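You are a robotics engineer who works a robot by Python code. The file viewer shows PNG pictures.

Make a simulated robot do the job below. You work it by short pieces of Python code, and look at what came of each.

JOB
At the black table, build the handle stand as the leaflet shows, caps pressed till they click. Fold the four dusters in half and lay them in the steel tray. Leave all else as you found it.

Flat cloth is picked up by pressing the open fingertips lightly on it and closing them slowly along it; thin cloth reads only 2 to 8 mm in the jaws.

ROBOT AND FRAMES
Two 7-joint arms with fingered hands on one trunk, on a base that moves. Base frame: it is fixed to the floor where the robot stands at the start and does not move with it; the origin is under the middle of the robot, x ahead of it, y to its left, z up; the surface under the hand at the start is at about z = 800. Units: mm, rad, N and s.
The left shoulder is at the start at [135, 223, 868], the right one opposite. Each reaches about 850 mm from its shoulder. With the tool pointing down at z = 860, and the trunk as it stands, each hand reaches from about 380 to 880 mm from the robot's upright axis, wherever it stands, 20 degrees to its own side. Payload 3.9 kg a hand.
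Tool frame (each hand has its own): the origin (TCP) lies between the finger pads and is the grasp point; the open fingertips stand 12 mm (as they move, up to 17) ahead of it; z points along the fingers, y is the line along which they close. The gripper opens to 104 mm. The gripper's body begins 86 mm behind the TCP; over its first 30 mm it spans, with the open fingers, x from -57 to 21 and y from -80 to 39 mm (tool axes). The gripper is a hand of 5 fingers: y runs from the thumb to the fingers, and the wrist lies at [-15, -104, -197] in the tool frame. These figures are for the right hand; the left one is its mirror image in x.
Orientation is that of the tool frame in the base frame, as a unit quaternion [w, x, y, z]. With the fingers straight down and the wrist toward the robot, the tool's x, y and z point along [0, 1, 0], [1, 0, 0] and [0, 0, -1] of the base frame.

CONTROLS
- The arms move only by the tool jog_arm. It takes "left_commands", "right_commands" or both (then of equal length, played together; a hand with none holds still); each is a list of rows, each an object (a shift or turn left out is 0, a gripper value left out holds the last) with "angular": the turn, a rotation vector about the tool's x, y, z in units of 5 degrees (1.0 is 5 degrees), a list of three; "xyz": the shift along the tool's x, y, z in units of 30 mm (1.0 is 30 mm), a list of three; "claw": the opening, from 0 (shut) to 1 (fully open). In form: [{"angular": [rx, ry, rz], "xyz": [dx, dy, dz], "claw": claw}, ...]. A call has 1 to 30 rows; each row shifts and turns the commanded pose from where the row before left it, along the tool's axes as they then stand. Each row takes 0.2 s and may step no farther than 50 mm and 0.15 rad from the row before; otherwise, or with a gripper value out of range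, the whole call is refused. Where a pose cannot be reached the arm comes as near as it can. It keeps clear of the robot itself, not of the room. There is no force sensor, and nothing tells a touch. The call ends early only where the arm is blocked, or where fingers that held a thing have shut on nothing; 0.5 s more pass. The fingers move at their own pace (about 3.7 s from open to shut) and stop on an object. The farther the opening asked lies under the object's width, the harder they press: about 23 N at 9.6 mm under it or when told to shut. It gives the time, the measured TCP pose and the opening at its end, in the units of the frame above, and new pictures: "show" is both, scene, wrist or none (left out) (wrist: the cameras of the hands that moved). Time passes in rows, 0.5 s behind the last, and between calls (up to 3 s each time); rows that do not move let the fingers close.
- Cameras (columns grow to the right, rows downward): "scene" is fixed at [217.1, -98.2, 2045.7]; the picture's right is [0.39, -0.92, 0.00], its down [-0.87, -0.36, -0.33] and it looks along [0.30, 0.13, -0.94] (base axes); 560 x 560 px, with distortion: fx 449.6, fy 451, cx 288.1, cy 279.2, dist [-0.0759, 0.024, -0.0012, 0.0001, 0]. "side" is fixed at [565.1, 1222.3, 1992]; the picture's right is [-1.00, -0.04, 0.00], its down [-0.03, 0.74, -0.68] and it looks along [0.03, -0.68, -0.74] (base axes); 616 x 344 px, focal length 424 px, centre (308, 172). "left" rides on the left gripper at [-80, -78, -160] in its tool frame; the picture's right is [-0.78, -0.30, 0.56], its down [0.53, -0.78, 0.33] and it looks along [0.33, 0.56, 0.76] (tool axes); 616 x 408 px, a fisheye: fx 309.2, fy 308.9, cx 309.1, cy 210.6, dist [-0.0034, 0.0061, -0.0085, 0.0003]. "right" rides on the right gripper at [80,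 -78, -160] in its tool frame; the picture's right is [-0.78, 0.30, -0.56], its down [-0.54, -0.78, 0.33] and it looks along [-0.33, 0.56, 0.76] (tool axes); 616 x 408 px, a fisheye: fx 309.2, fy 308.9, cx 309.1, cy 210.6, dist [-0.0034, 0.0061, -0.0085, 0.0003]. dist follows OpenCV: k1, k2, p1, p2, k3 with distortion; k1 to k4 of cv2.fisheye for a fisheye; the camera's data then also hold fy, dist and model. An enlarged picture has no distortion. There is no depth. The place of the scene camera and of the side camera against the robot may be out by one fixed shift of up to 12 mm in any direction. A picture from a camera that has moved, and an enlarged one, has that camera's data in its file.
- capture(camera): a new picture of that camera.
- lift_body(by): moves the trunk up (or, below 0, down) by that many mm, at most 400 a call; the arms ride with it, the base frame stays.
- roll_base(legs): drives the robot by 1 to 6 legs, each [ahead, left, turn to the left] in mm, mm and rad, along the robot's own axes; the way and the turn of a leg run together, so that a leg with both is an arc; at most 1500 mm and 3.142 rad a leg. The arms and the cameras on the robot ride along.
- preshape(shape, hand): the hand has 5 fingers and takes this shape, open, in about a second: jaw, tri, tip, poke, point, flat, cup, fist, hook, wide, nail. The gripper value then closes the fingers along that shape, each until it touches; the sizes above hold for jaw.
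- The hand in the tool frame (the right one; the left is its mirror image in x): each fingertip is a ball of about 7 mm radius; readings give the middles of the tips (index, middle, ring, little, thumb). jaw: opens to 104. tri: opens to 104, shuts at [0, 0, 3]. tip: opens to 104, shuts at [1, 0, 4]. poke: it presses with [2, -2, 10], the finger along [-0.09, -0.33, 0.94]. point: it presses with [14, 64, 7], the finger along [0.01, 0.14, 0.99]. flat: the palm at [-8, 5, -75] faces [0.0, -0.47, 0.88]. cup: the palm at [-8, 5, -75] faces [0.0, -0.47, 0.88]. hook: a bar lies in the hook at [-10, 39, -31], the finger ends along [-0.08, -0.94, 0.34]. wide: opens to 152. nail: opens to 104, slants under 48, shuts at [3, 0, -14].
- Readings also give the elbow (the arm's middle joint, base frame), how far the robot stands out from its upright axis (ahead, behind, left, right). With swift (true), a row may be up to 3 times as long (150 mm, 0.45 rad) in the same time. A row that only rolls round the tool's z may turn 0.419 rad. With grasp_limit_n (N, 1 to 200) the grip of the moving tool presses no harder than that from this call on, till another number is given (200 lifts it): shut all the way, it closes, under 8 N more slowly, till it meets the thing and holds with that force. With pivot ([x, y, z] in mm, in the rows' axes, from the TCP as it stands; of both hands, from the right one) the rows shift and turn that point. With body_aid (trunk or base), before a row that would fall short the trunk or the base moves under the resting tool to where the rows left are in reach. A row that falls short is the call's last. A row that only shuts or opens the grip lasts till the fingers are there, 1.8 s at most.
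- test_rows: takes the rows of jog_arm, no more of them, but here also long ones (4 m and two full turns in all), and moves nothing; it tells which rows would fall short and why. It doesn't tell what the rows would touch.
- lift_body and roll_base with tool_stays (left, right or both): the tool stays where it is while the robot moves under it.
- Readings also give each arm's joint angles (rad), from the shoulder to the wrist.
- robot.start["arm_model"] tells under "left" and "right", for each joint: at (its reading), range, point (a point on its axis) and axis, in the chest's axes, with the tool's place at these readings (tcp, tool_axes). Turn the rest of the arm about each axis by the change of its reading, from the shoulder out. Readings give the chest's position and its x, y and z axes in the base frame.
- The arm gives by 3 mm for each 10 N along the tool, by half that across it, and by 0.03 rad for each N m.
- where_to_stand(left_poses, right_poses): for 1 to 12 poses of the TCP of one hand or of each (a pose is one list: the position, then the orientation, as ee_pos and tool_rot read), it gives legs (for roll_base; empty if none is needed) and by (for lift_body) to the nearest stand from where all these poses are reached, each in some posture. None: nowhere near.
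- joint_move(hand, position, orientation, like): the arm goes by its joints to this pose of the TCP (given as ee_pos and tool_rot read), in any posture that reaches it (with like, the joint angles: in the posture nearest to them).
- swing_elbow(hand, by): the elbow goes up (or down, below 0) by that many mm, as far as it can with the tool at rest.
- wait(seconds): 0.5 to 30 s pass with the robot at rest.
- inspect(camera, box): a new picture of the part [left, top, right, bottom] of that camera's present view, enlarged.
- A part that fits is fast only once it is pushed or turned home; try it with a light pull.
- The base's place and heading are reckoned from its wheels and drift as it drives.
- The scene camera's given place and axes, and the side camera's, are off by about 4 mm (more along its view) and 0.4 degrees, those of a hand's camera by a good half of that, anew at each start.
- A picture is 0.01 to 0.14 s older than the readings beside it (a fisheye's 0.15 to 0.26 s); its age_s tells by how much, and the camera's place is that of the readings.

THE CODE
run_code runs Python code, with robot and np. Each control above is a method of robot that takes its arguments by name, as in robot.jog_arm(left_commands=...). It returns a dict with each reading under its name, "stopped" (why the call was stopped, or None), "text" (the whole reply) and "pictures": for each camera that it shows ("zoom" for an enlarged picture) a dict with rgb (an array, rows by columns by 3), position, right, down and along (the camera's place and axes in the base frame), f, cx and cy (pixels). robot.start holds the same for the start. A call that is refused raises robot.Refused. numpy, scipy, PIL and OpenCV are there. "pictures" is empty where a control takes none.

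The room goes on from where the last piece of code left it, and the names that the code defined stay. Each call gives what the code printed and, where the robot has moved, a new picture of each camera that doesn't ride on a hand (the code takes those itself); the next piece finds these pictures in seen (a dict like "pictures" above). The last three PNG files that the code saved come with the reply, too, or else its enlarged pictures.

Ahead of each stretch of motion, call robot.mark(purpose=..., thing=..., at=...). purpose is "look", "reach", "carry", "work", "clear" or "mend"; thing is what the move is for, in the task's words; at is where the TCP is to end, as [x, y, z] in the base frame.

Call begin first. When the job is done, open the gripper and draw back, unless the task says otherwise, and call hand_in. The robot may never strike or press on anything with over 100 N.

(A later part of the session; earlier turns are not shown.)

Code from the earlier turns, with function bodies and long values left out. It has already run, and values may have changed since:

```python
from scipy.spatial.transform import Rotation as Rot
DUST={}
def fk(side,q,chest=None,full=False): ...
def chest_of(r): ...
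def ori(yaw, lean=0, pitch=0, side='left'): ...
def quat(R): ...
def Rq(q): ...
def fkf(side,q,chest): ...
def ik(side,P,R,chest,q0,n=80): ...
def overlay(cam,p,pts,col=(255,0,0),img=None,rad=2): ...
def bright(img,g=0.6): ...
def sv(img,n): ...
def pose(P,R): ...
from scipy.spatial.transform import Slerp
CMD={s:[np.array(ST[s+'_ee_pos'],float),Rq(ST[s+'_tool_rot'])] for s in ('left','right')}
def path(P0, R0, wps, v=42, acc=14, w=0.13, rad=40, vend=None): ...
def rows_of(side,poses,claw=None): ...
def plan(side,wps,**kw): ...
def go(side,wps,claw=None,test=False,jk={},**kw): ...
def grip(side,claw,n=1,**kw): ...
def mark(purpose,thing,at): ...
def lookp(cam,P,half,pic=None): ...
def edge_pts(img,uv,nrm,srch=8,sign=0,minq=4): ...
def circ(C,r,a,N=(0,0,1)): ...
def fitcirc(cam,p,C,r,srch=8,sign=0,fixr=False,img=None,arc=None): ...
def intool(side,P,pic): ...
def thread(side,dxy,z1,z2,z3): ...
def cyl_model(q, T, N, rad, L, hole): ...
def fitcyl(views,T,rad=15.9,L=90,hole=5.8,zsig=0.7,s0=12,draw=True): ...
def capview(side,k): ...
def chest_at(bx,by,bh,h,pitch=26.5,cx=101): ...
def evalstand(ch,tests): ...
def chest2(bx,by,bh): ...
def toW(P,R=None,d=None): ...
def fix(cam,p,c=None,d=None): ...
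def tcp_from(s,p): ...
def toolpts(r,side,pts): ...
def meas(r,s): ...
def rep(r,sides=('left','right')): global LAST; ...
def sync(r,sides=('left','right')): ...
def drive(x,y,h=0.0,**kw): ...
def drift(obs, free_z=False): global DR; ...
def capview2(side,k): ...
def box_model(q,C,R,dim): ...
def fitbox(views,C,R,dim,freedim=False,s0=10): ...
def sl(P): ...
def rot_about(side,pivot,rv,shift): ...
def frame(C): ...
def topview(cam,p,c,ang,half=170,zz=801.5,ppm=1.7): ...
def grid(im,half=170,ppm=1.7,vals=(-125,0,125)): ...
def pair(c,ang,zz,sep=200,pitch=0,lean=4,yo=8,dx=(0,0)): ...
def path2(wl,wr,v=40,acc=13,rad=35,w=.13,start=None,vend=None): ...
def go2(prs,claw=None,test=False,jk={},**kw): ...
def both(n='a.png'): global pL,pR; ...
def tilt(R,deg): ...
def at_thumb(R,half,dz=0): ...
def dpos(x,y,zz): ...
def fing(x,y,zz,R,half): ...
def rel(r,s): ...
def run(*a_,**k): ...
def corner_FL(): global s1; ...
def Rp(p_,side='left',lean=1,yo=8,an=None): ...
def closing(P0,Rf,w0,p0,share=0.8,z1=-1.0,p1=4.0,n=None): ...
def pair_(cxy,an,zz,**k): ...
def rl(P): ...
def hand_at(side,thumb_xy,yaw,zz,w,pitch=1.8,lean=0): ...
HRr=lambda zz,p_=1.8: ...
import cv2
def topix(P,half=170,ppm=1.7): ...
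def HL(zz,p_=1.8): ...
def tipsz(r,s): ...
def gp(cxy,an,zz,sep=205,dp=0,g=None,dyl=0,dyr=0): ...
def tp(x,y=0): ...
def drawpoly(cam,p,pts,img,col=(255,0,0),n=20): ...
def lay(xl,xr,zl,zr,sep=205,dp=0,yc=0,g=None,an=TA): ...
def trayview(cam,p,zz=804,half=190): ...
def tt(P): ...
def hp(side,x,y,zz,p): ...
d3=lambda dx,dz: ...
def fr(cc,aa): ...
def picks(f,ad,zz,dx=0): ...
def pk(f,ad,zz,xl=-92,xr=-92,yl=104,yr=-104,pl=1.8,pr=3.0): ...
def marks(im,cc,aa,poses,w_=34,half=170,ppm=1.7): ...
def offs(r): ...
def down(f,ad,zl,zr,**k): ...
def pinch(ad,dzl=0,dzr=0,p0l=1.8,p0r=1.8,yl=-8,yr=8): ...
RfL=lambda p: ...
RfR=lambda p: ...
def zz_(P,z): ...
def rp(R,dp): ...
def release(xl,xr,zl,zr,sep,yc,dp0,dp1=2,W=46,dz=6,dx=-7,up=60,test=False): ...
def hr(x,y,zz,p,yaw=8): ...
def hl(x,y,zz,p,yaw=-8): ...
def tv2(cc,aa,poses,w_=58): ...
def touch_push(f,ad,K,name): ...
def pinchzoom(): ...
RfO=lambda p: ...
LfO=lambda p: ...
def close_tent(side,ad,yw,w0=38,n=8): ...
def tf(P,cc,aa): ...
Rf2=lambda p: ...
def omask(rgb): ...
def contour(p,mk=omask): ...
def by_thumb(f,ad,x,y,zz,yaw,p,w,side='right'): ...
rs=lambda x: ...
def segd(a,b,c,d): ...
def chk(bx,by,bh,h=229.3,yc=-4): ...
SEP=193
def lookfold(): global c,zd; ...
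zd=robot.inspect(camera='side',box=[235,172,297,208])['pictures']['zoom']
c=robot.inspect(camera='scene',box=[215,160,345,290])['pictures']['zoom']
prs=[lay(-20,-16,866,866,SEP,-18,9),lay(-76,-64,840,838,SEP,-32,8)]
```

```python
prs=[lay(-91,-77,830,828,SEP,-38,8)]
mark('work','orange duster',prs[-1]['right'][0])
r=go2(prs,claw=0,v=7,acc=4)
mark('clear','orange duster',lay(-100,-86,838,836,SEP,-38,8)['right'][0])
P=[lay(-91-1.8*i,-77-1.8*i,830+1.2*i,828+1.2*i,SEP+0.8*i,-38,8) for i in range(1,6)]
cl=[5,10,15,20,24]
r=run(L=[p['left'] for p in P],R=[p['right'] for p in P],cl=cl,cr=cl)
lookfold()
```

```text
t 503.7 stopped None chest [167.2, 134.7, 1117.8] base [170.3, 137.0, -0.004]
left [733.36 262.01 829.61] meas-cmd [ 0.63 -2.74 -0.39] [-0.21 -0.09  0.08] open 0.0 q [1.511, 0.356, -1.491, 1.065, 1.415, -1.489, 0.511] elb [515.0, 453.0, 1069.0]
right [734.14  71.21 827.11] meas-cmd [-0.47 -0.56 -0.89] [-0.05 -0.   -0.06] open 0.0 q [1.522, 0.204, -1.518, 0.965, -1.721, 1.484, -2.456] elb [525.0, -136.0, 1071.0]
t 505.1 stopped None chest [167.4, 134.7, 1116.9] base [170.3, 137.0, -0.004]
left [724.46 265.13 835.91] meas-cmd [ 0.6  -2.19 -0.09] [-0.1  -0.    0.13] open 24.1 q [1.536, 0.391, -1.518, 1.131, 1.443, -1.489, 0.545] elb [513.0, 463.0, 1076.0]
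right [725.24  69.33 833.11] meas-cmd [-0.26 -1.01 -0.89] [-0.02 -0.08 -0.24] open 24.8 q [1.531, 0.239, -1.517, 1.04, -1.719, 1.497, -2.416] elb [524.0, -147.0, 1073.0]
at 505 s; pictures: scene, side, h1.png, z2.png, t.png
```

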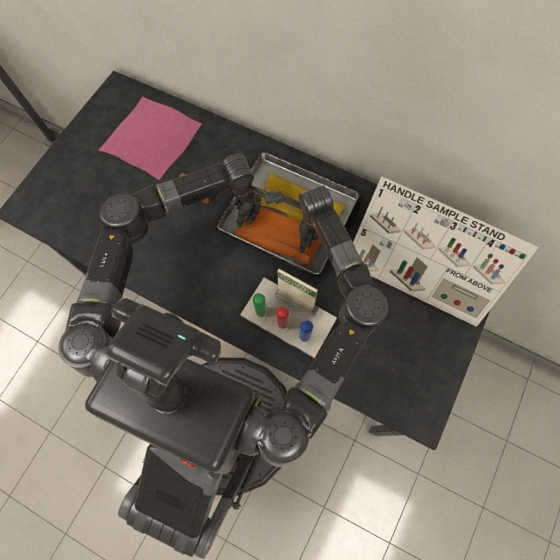

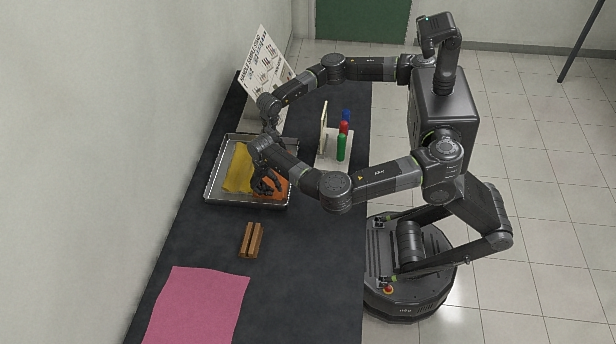

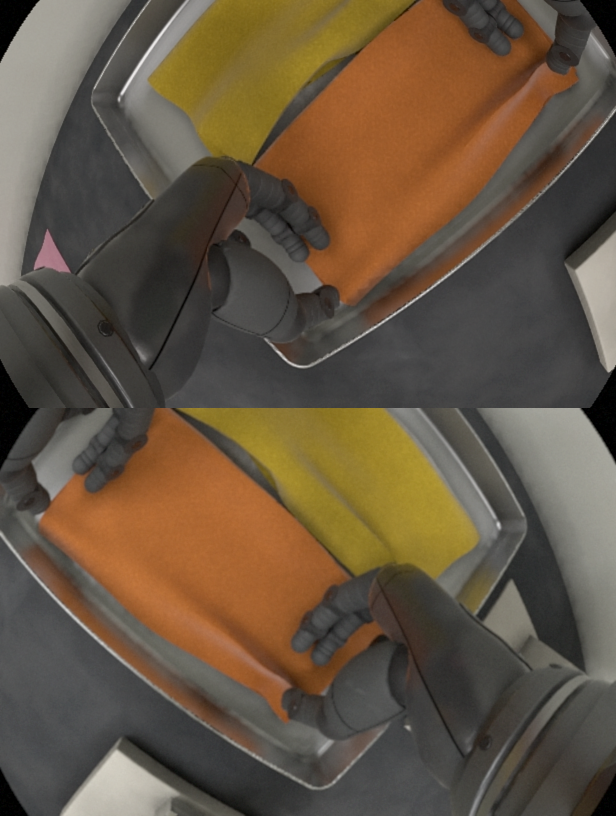

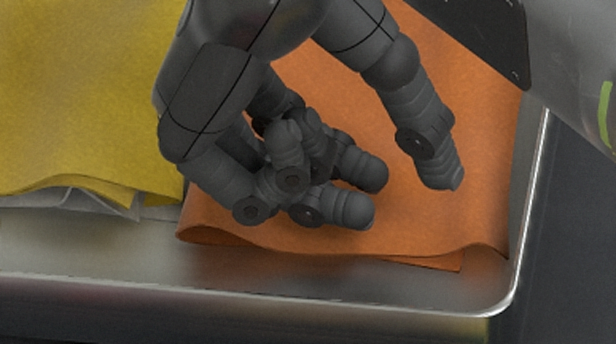

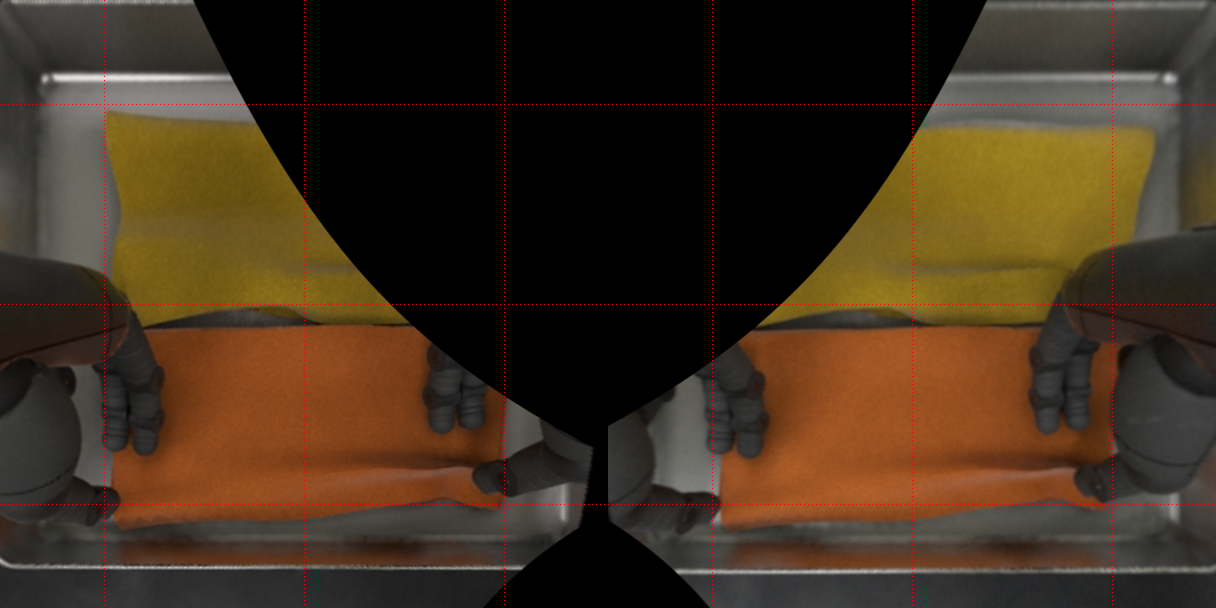

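```python
zs=robot.inspect(camera='scene',box=[90,80,210,200])['pictures']['zoom']
print(DUST.keys() if isinstance(DUST,dict) else DUST)
CP=np.array([[796,836,801],[1051,809,801],[1024,559,801],[774,589,801.]]); cP,aP=frame(CP); adP=np.degrees(aP); print(cP,adP)
fP=lambda x,y,z: np.array([cP[0]+x*np.cos(aP)-y*np.sin(aP),cP[1]+x*np.sin(aP)+y*np.cos(aP),z])
sv(grid(topview('scene',zs,cP,aP)),'t.png')
T=[]
for z_ in (813,1000):
    k=pk(fP,adP,z_,0,0,100,-100,1,1); T+=[('left',*k['left']),('right',*k['right'])]
for bx in (230,270):
  for by in (540,600,660,720):
    print(bx,by,[float(v) for v in evalstand(chest2(bx,by,0),T)])
```

```text
dict_keys(['orange', 'yellow', 'pink'])
[911.25 698.25 801.  ] -6.035237966069207
230 540 [0.99, 0.31, 0.82, 0.33]
230 600 [0.92, 0.5, 0.82, 0.51]
230 660 [0.81, 0.66, 0.81, 0.68]
230 720 [0.68, 0.75, 0.69, 0.71]
270 540 [1.11, 0.4, 0.81, 0.42]
270 600 [1.04, 0.58, 0.79, 0.6]
270 660 [0.92, 0.66, 0.78, 0.76]
270 720 [0.79, 0.65, 0.77, 0.82]
at 505 s; pictures: t.png
```

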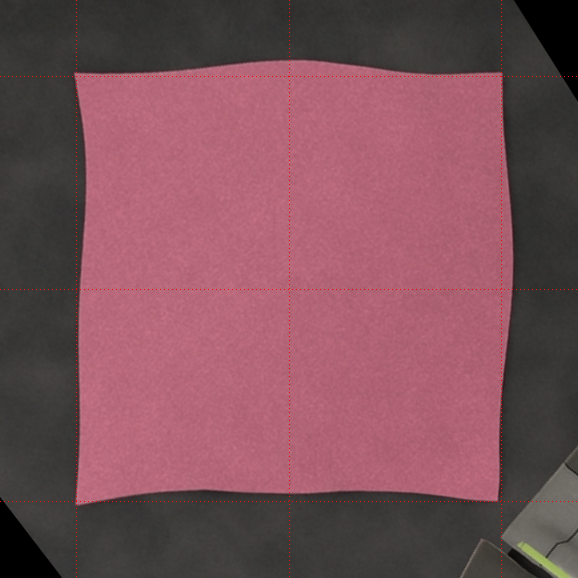

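```python
KP=dict(xl=3,xr=3,yl=99,yr=-105,pl=1.0,pr=1.0)
B1=np.array([245,600,0.]); B0=np.array([170.3,137,0.])
k=pk(fP,adP,905,**KP); hov={s:(k[s][0]-B1+B0,k[s][1]) for s in k}
up={s:(CMD[s][0]+[8,6,55],Slerp([0,1],Rot.from_matrix([CMD[s][1],hov[s][1]]))([.3]).as_matrix()[0]) for s in k}
mark('reach','pink duster',pk(fP,adP,813,**KP)['right'][0])
r=go2([up,hov],claw=44,v=36,acc=12,rad=35)
r=drive(245,600,0)
both('h1.png')
c=robot.inspect(camera='scene',box=[215,145,365,285])['pictures']['zoom']; sv(trayview('scene',c,810),'t.png')
```

```text
t 507.9 stopped None chest [167.3, 135.4, 1117.3] base [170.3, 137.0, -0.004]
left [850.37 330.62 904.51] meas-cmd [ 0.43 -2.77 -0.49] [0.16 0.33 0.13] open 43.6 q [1.56, 0.597, -1.424, 1.213, 1.197, -1.014, 0.435] elb [485.0, 525.0, 1089.0]
right [828.24 130.66 903.51] meas-cmd [-0.25  0.14 -1.49] [-0.02  0.03  0.37] open 44.6 q [1.623, 0.183, -1.548, 1.159, -2.176, 1.192, -2.098] elb [529.0, -129.0, 1102.0]
t 510.7 stopped None chest [240.9, 596.8, 1117.3] base [239.2, 596.9, 0.008]
left [922.84 794.5  904.81] meas-cmd [0. 0. 0.] [0. 0. 0.] open 43.6 q [1.56, 0.599, -1.422, 1.218, 1.196, -1.012, 0.44] elb [555.0, 986.0, 1089.0]
right [902.11 594.33 904.11] meas-cmd [0. 0. 0.] [0. 0. 0.] open 44.6 q [1.623, 0.19, -1.546, 1.166, -2.176, 1.194, -2.096] elb [604.0, 330.0, 1102.0]
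at 511 s; pictures: scene, side, h1.png, t.png
```

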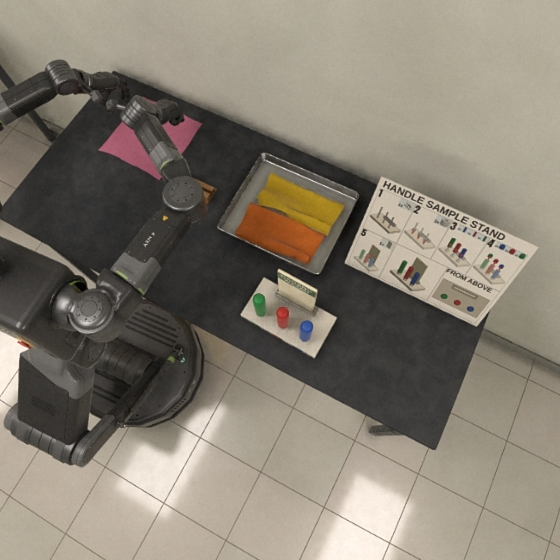

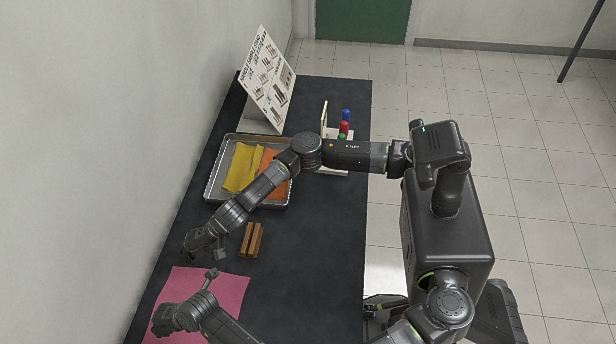

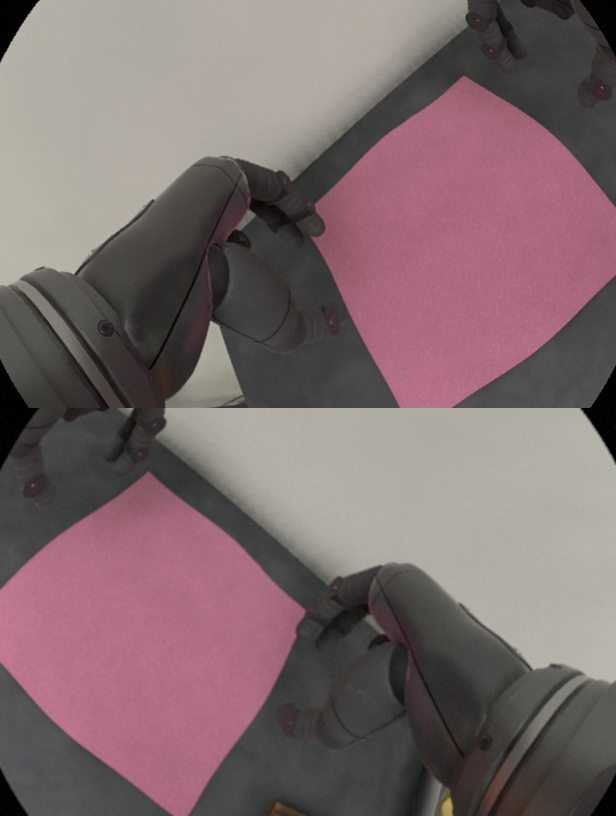

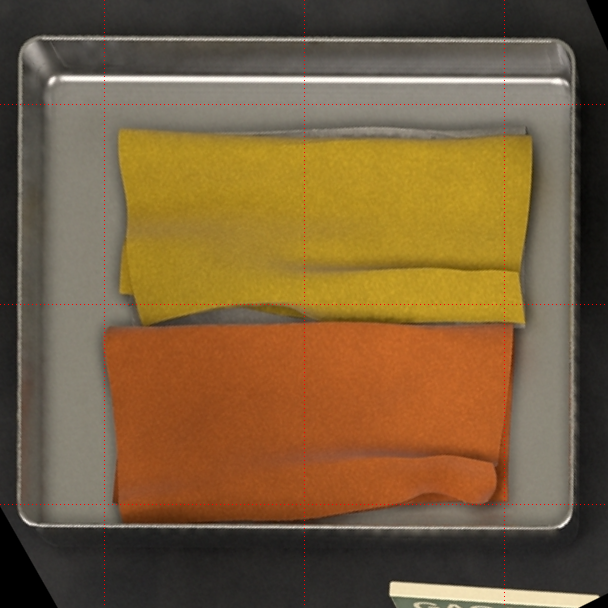

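```python
k=pk(fP,adP,813,**KP)
sv(tv2(cP,aP,k,44),'t.png')
print(tf(CMD['left'][0],cP,aP),tf(CMD['right'][0],cP,aP))
zd=robot.inspect(camera='side',box=[200,135,305,210])['pictures']['zoom']; sv(bright(zd['rgb'],.9),'z2.png')
```

```text
[  1.4  96.9 904.8] [   1.8 -104.3  904.1]
at 511 s; pictures: t.png, z2.png
```

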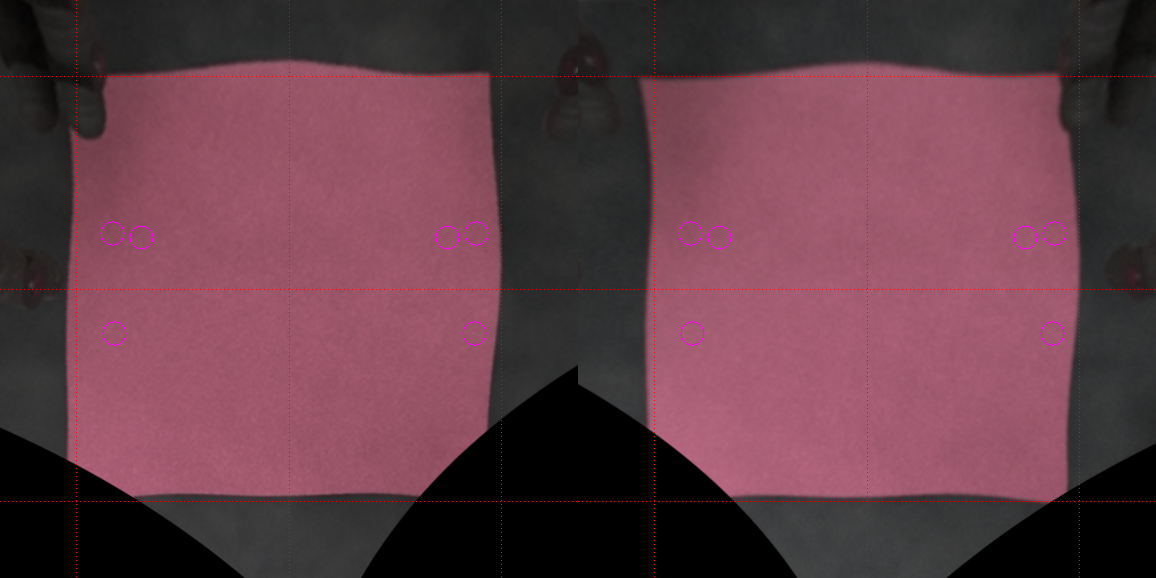

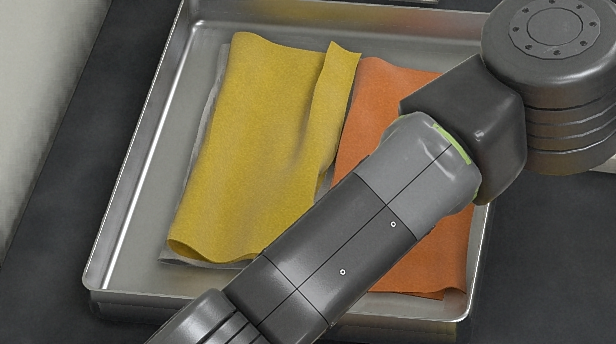

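```python
YW=5
def pkm(zl,zr,x=2,p=1.0): return dict(left=(fP(x,104,zl),ori(adP-YW,0,p,'left')),right=(fP(x,-99,zr),ori(adP+YW,0,p,'right')))
rows=[pkm(z_,z_+0.5) for z_ in (893,872,850,833,822,816.5,813.6,812.2)]
r=run(L=[x['left'] for x in rows],R=[x['right'] for x in rows],cl=44,cr=44)
def tipinfo(r):
    for s in('left','right'): print(s,'dz',round((meas(r,s)[0]-CMD[s][0])[2],2),[tf(t,cP,aP) for t in tipsz(r,s)],[r[s+'_fingertips'][i] for i in (0,1,4)])
tipinfo(r)
both('h1.png'); sv(tv2(cP,aP,rows[-1],44),'t.png')
```

```text
t 512.5 stopped None chest [240.3, 593.9, 1117.3] base [239.2, 596.9, 0.008]
left [923.75 800.9  813.51] meas-cmd [-0.42 -0.56  1.31] [-0.14  0.12 -0.1 ] open 43.9 q [1.405, 0.578, -1.44, 1.155, 1.079, -0.866, 0.499] elb [551.0, 980.0, 1044.0]
right [902.82 599.53 813.51] meas-cmd [-0.01 -0.05  0.81] [0.01 0.03 0.13] open 44.6 q [1.492, 0.124, -1.628, 1.065, -2.293, 1.091, -1.97] elb [601.0, 351.0, 1058.0]
left dz 1.31 [array([ 30.1,  91.8, 810. ]), array([ 30.5, 109.5, 810.6]), array([-27.6, 106.1, 809.5])] [[-9.0, 29.3, 4.0], [8.6, 28.2, 3.3], [0.1, -29.4, 3.5]]
right dz 0.81 [array([ 29.2, -87.3, 809.9]), array([  31.6, -105.3,  809.7]), array([ -28.4, -102. ,  809.8])] [[9.3, 28.1, 4.1], [-8.9, 28.9, 4.3], [-0.2, -30.6, 3.2]]
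at 512 s; pictures: scene, side, h1.png, t.png
```

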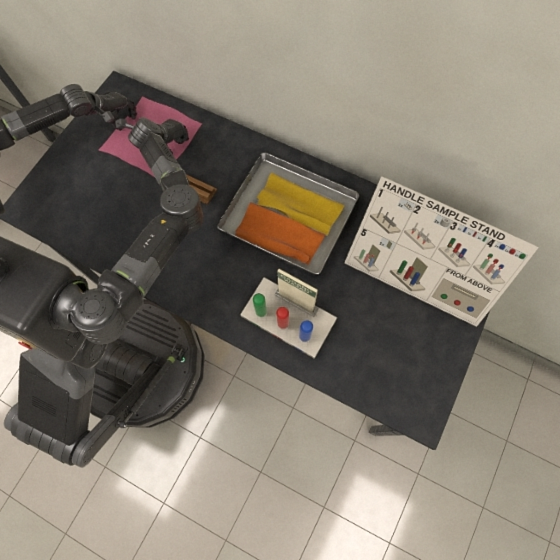

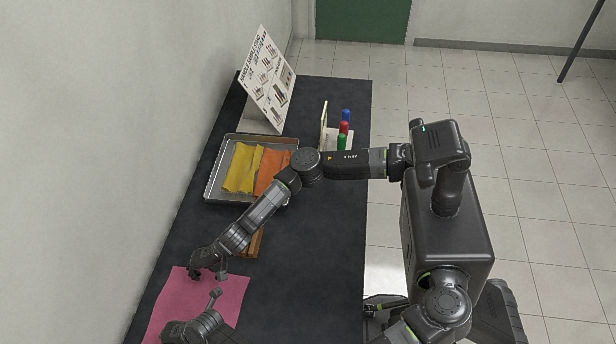

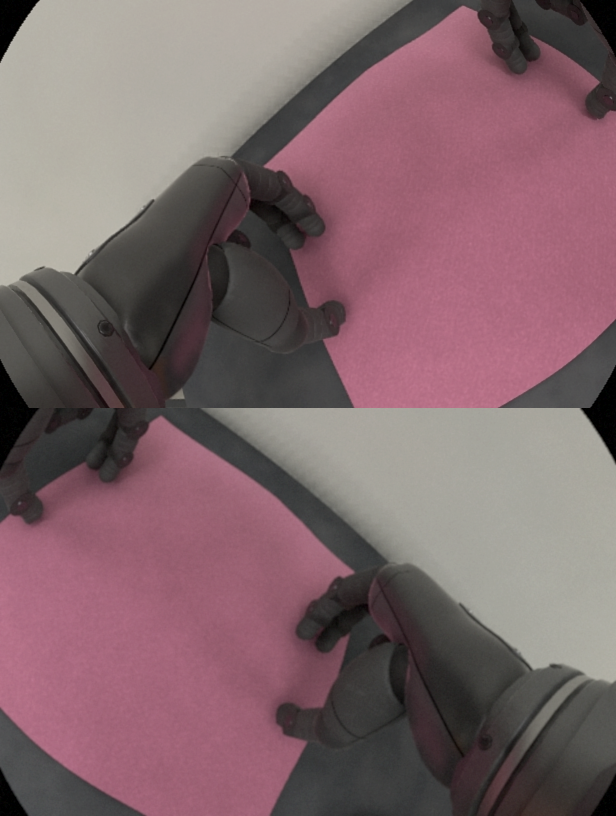

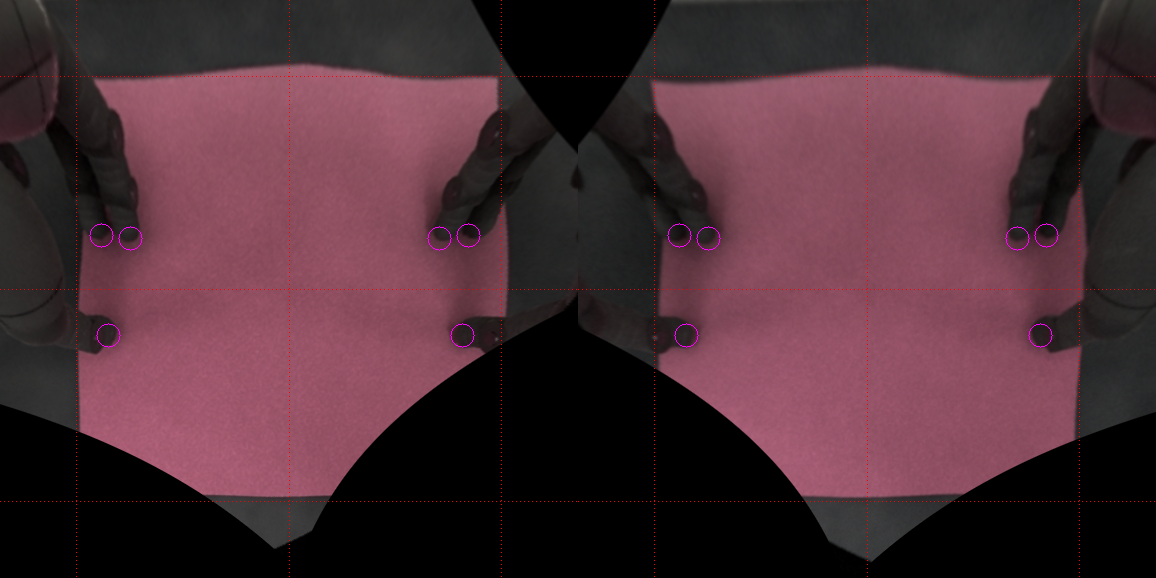

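```python
Q={}
for s,yw in(('left',-YW),('right',YW)):
    P0=CMD[s][0]+[0,0,-1.0 if s=='left' else -1.2]; e_=ori(adP+yw,0,0,s)[:,1]
    Q[s]=[(P0,CMD[s][1])]+[(P0+e_*1.7*i,CMD[s][1]) for i in range(1,6)]
cl=[44]+[44-4*i for i in range(1,6)]
mark('work','pink duster',Q['right'][-1][0])
r=run(L=Q['left'],R=Q['right'],cl=cl,cr=cl)
tipinfo(r)
both('h1.png'); sv(tv2(cP,aP,{s:CMD[s] for s in CMD},24),'t.png')
```

```text
t 514.1 stopped None chest [240.3, 593.5, 1117.4] base [239.3, 596.9, 0.008]
left [933.65 798.68 813.61] meas-cmd [ 1.13 -1.15  2.41] [-0.01 -0.22  0.07] open 22.4 q [1.421, 0.548, -1.464, 1.1, 1.103, -0.845, 0.48] elb [557.0, 971.0, 1047.0]
right [911.02 598.42 811.61] meas-cmd [-0.31 -1.01  0.11] [ 0.09 -0.05  0.13] open 17.8 q [1.489, 0.105, -1.627, 1.009, -2.281, 1.066, -2.002] elb [601.0, 357.0, 1057.0]
left dz 2.41 [array([ 30.6,  92. , 809.8]), array([ 32.5, 110.1, 810.1]), array([ -7.3, 103.8, 809.3])] [[-8.6, 19.7, 4.2], [9.6, 19.9, 3.9], [-0.1, -19.2, 3.9]]
right dz 0.11 [array([ 22.5, -89.9, 809.7]), array([  22.9, -107.3,  809.9]), array([  3. , -98.7, 811. ])] [[8.3, 13.0, 2.2], [-9.1, 11.8, 1.9], [1.3, -7.1, 0.5]]
at 515 s; pictures: scene, side, h1.png, t.png
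```

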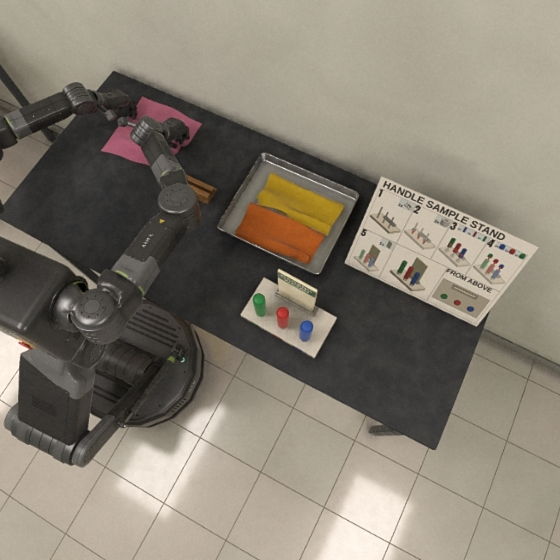

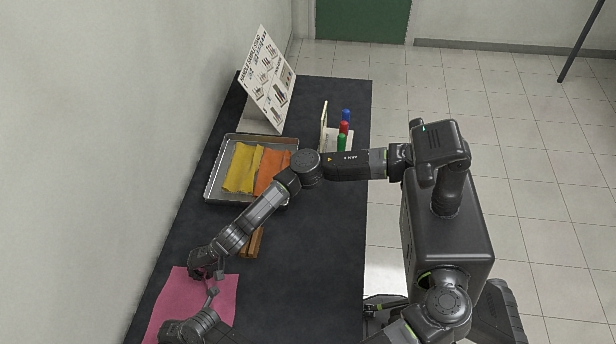

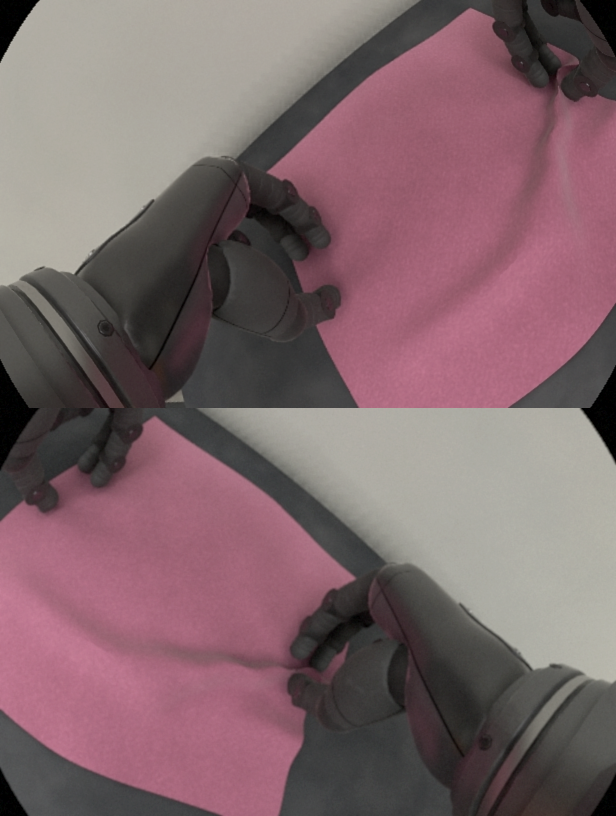

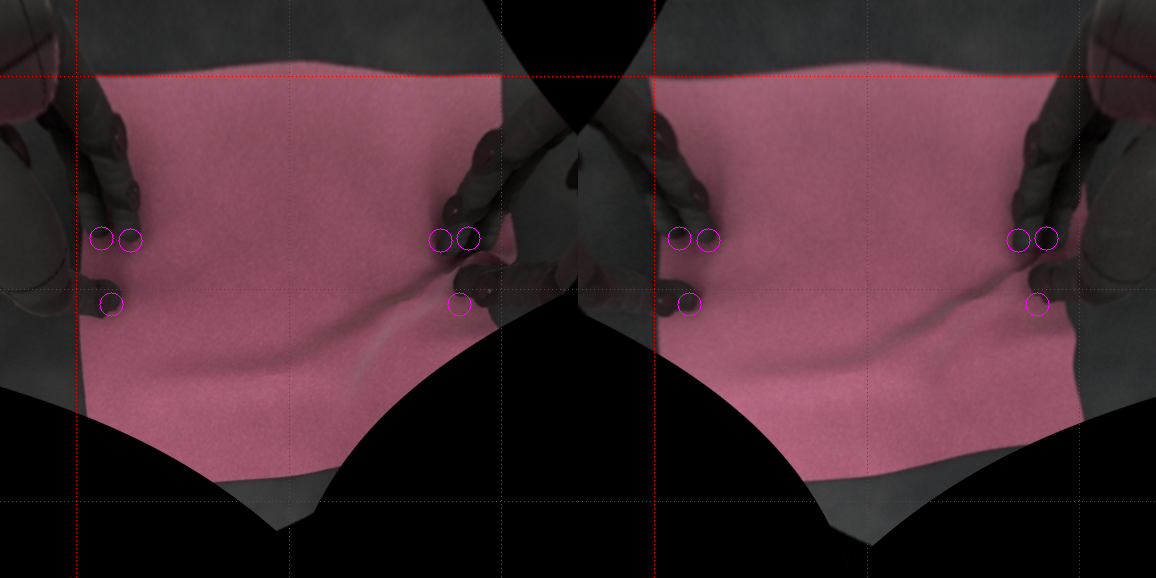

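```python
pinchzoom()
```

```text
at 515 s; pictures: za.png
```

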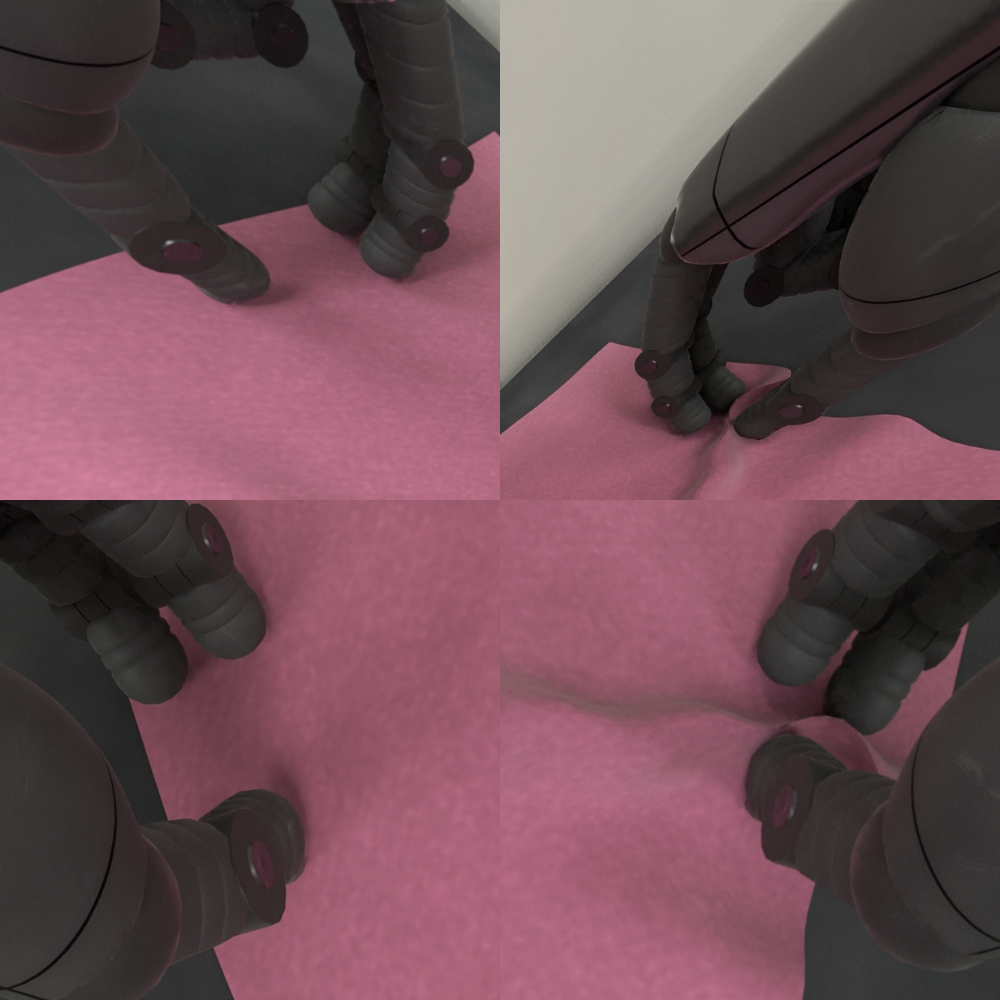

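```python
Qr,cr_=close_tent('right',adP,YW,w0=20,n=4)
Ql=[(fP(x_,102,z_),ori(adP-YW,0,p_,'left')) for x_,z_,p_ in((10,816,1.2),(8,817.5,1.5),(5,817.5,1.8),(2,816.5,2.0),(1,814,2.0),(1,812,2.0),(1,810.9,2.0))]
r=run(L=Ql,R=Qr,cl=[24,31,38,44,44,44,44],cr=cr_)
tipinfo(r); pinchzoom()
```

```text
t 516.5 stopped None chest [239.6, 593.6, 1117.4] base [239.2, 596.9, 0.008]
left [922.85 798.8  813.91] meas-cmd [-0.12 -0.78  3.01] [0.03 0.04 0.14] open 43.2 q [1.41, 0.586, -1.463, 1.178, 1.058, -0.846, 0.536] elb [550.0, 982.1, 1046.0]
right [909.52 599.02 813.71] meas-cmd [-0.31 -0.44 -0.19] [0.26 0.16 0.3 ] open 6.9 q [1.491, 0.122, -1.635, 1.052, -2.323, 1.065, -1.955] elb [601.0, 352.0, 1057.0]
left dz 3.01 [array([ 29.2,  89. , 810.8]), array([ 30.8, 107. , 811. ]), array([-28.6, 104.1, 809.8])] [[-9.8, 29.0, 4.1], [8.3, 29.1, 3.9], [0.4, -29.8, 3.1]]
right dz -0.19 [array([ 16.9, -89.8, 810.8]), array([  19.7, -106.8,  811.2]), array([  5.9, -98.7, 812.1])] [[8.3, 8.8, 3.4], [-8.9, 10.1, 3.0], [0.4, -2.9, 1.5]]
at 517 s; pictures: scene, side, za.png
```

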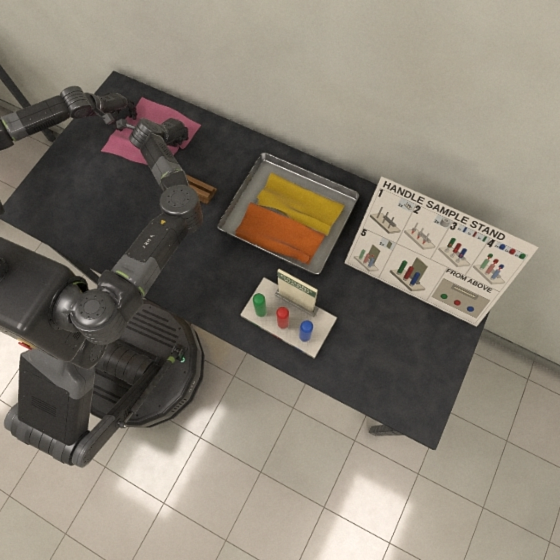

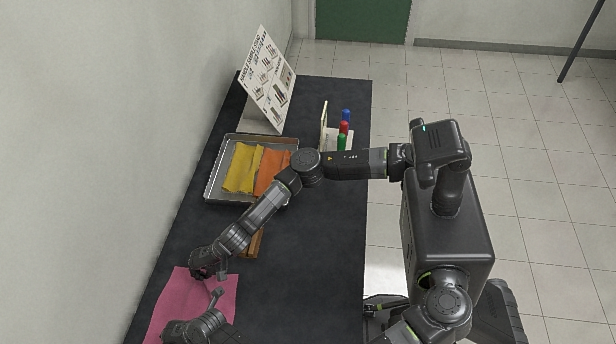

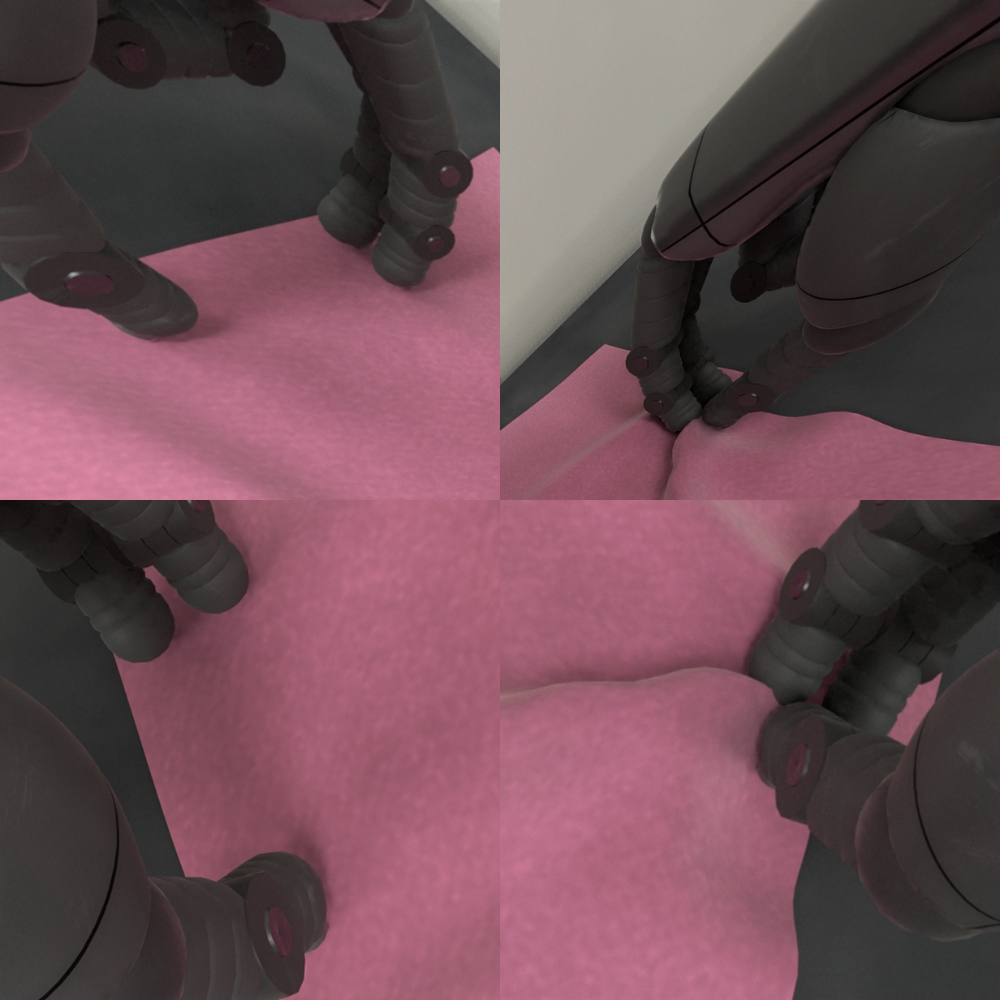

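```python
both('h1.png'); sv(tv2(cP,aP,{s:CMD[s] for s in CMD},24),'t.png')
a=robot.inspect(camera='side',box=[170,255,240,300])['pictures']['zoom']
b=robot.inspect(camera='scene',box=[150,105,210,165])['pictures']['zoom']
sv(np.vstack([bright(a['rgb'],.8),cv2.resize(bright(b['rgb'],.8),(616,616))]),'z2.png')
```

```text
at 517 s; pictures: h1.png, t.png, z2.png
```

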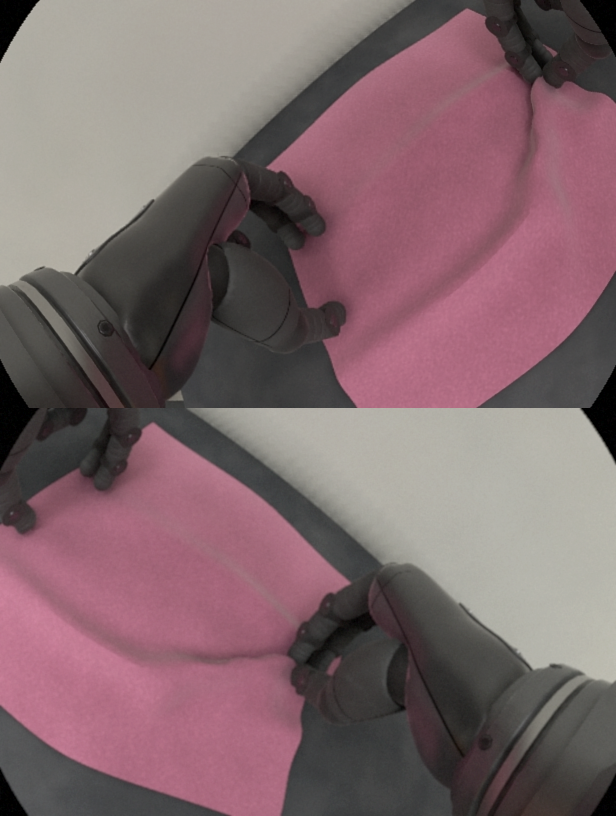

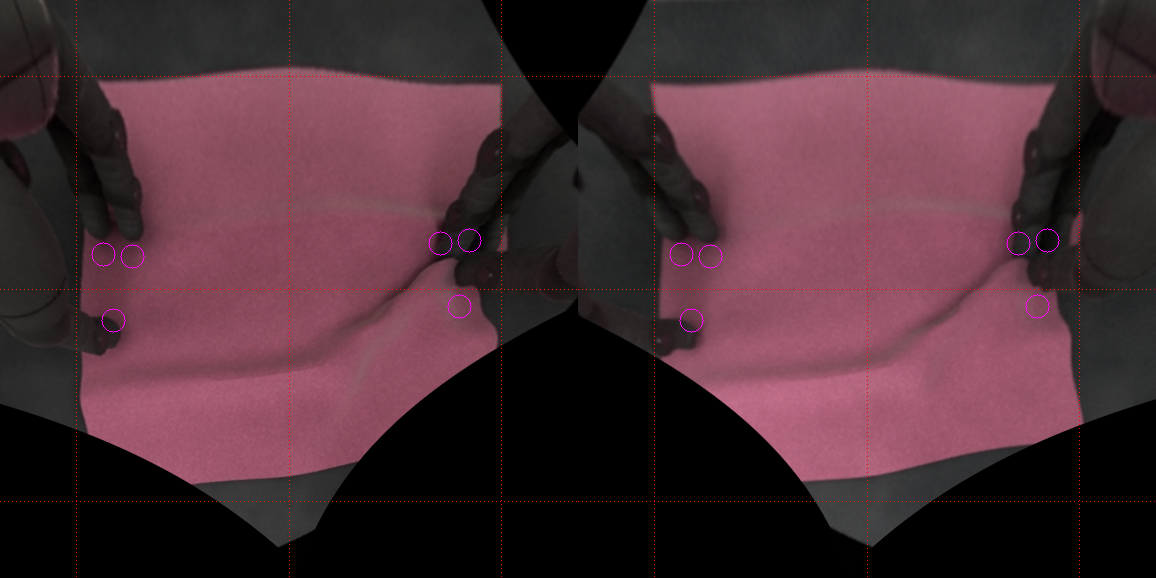

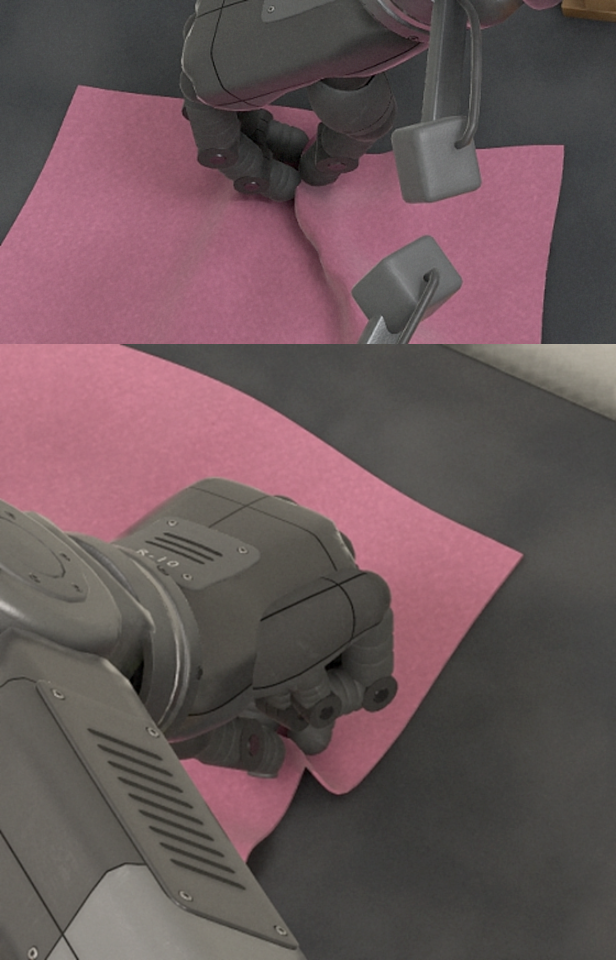

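```python
P0=CMD['left'][0]+[0,0,0.2]; e_=ori(adP-YW,0,0,'left')[:,1]
Ql=[(P0+e_*1.6*i,ori(adP-YW,0,1.7,'left')) for i in range(0,5)]
r=run(L=Ql,cl=[44-4.5*i for i in range(0,5)])
tipinfo(r); both('h1.png'); pinchzoom(); sv(tv2(cP,aP,{s:CMD[s] for s in CMD},24),'t.png')
```

```text
t 518.1 stopped None chest [240.6, 594.0, 1117.2] base [239.2, 596.9, 0.008]
left [928.75 798.09 810.81] meas-cmd [-0.5  -0.26 -0.29] [0.   0.07 0.14] open 22.4 q [1.41, 0.565, -1.461, 1.14, 1.072, -0.843, 0.515] elb [553.0, 976.0, 1045.0]
left dz -0.29 [array([ 16.4,  92.3, 809.8]), array([ 18. , 109.5, 811.8]), array([  6. ,  99.2, 814.6])] [[-8.0, 10.2, 1.3], [9.2, 10.4, -0.7], [-2.0, -0.7, -3.8]]
right dz -0.89 [array([ 17.2, -89.4, 810.1]), array([  20.4, -108.4,  810.2]), array([  6.2, -98.3, 811.4])] [[8.3, 8.8, 3.4], [-10.9, 10.2, 3.3], [0.4, -2.9, 1.5]]
at 518 s; pictures: scene, side, h1.png, za.png, t.png
```

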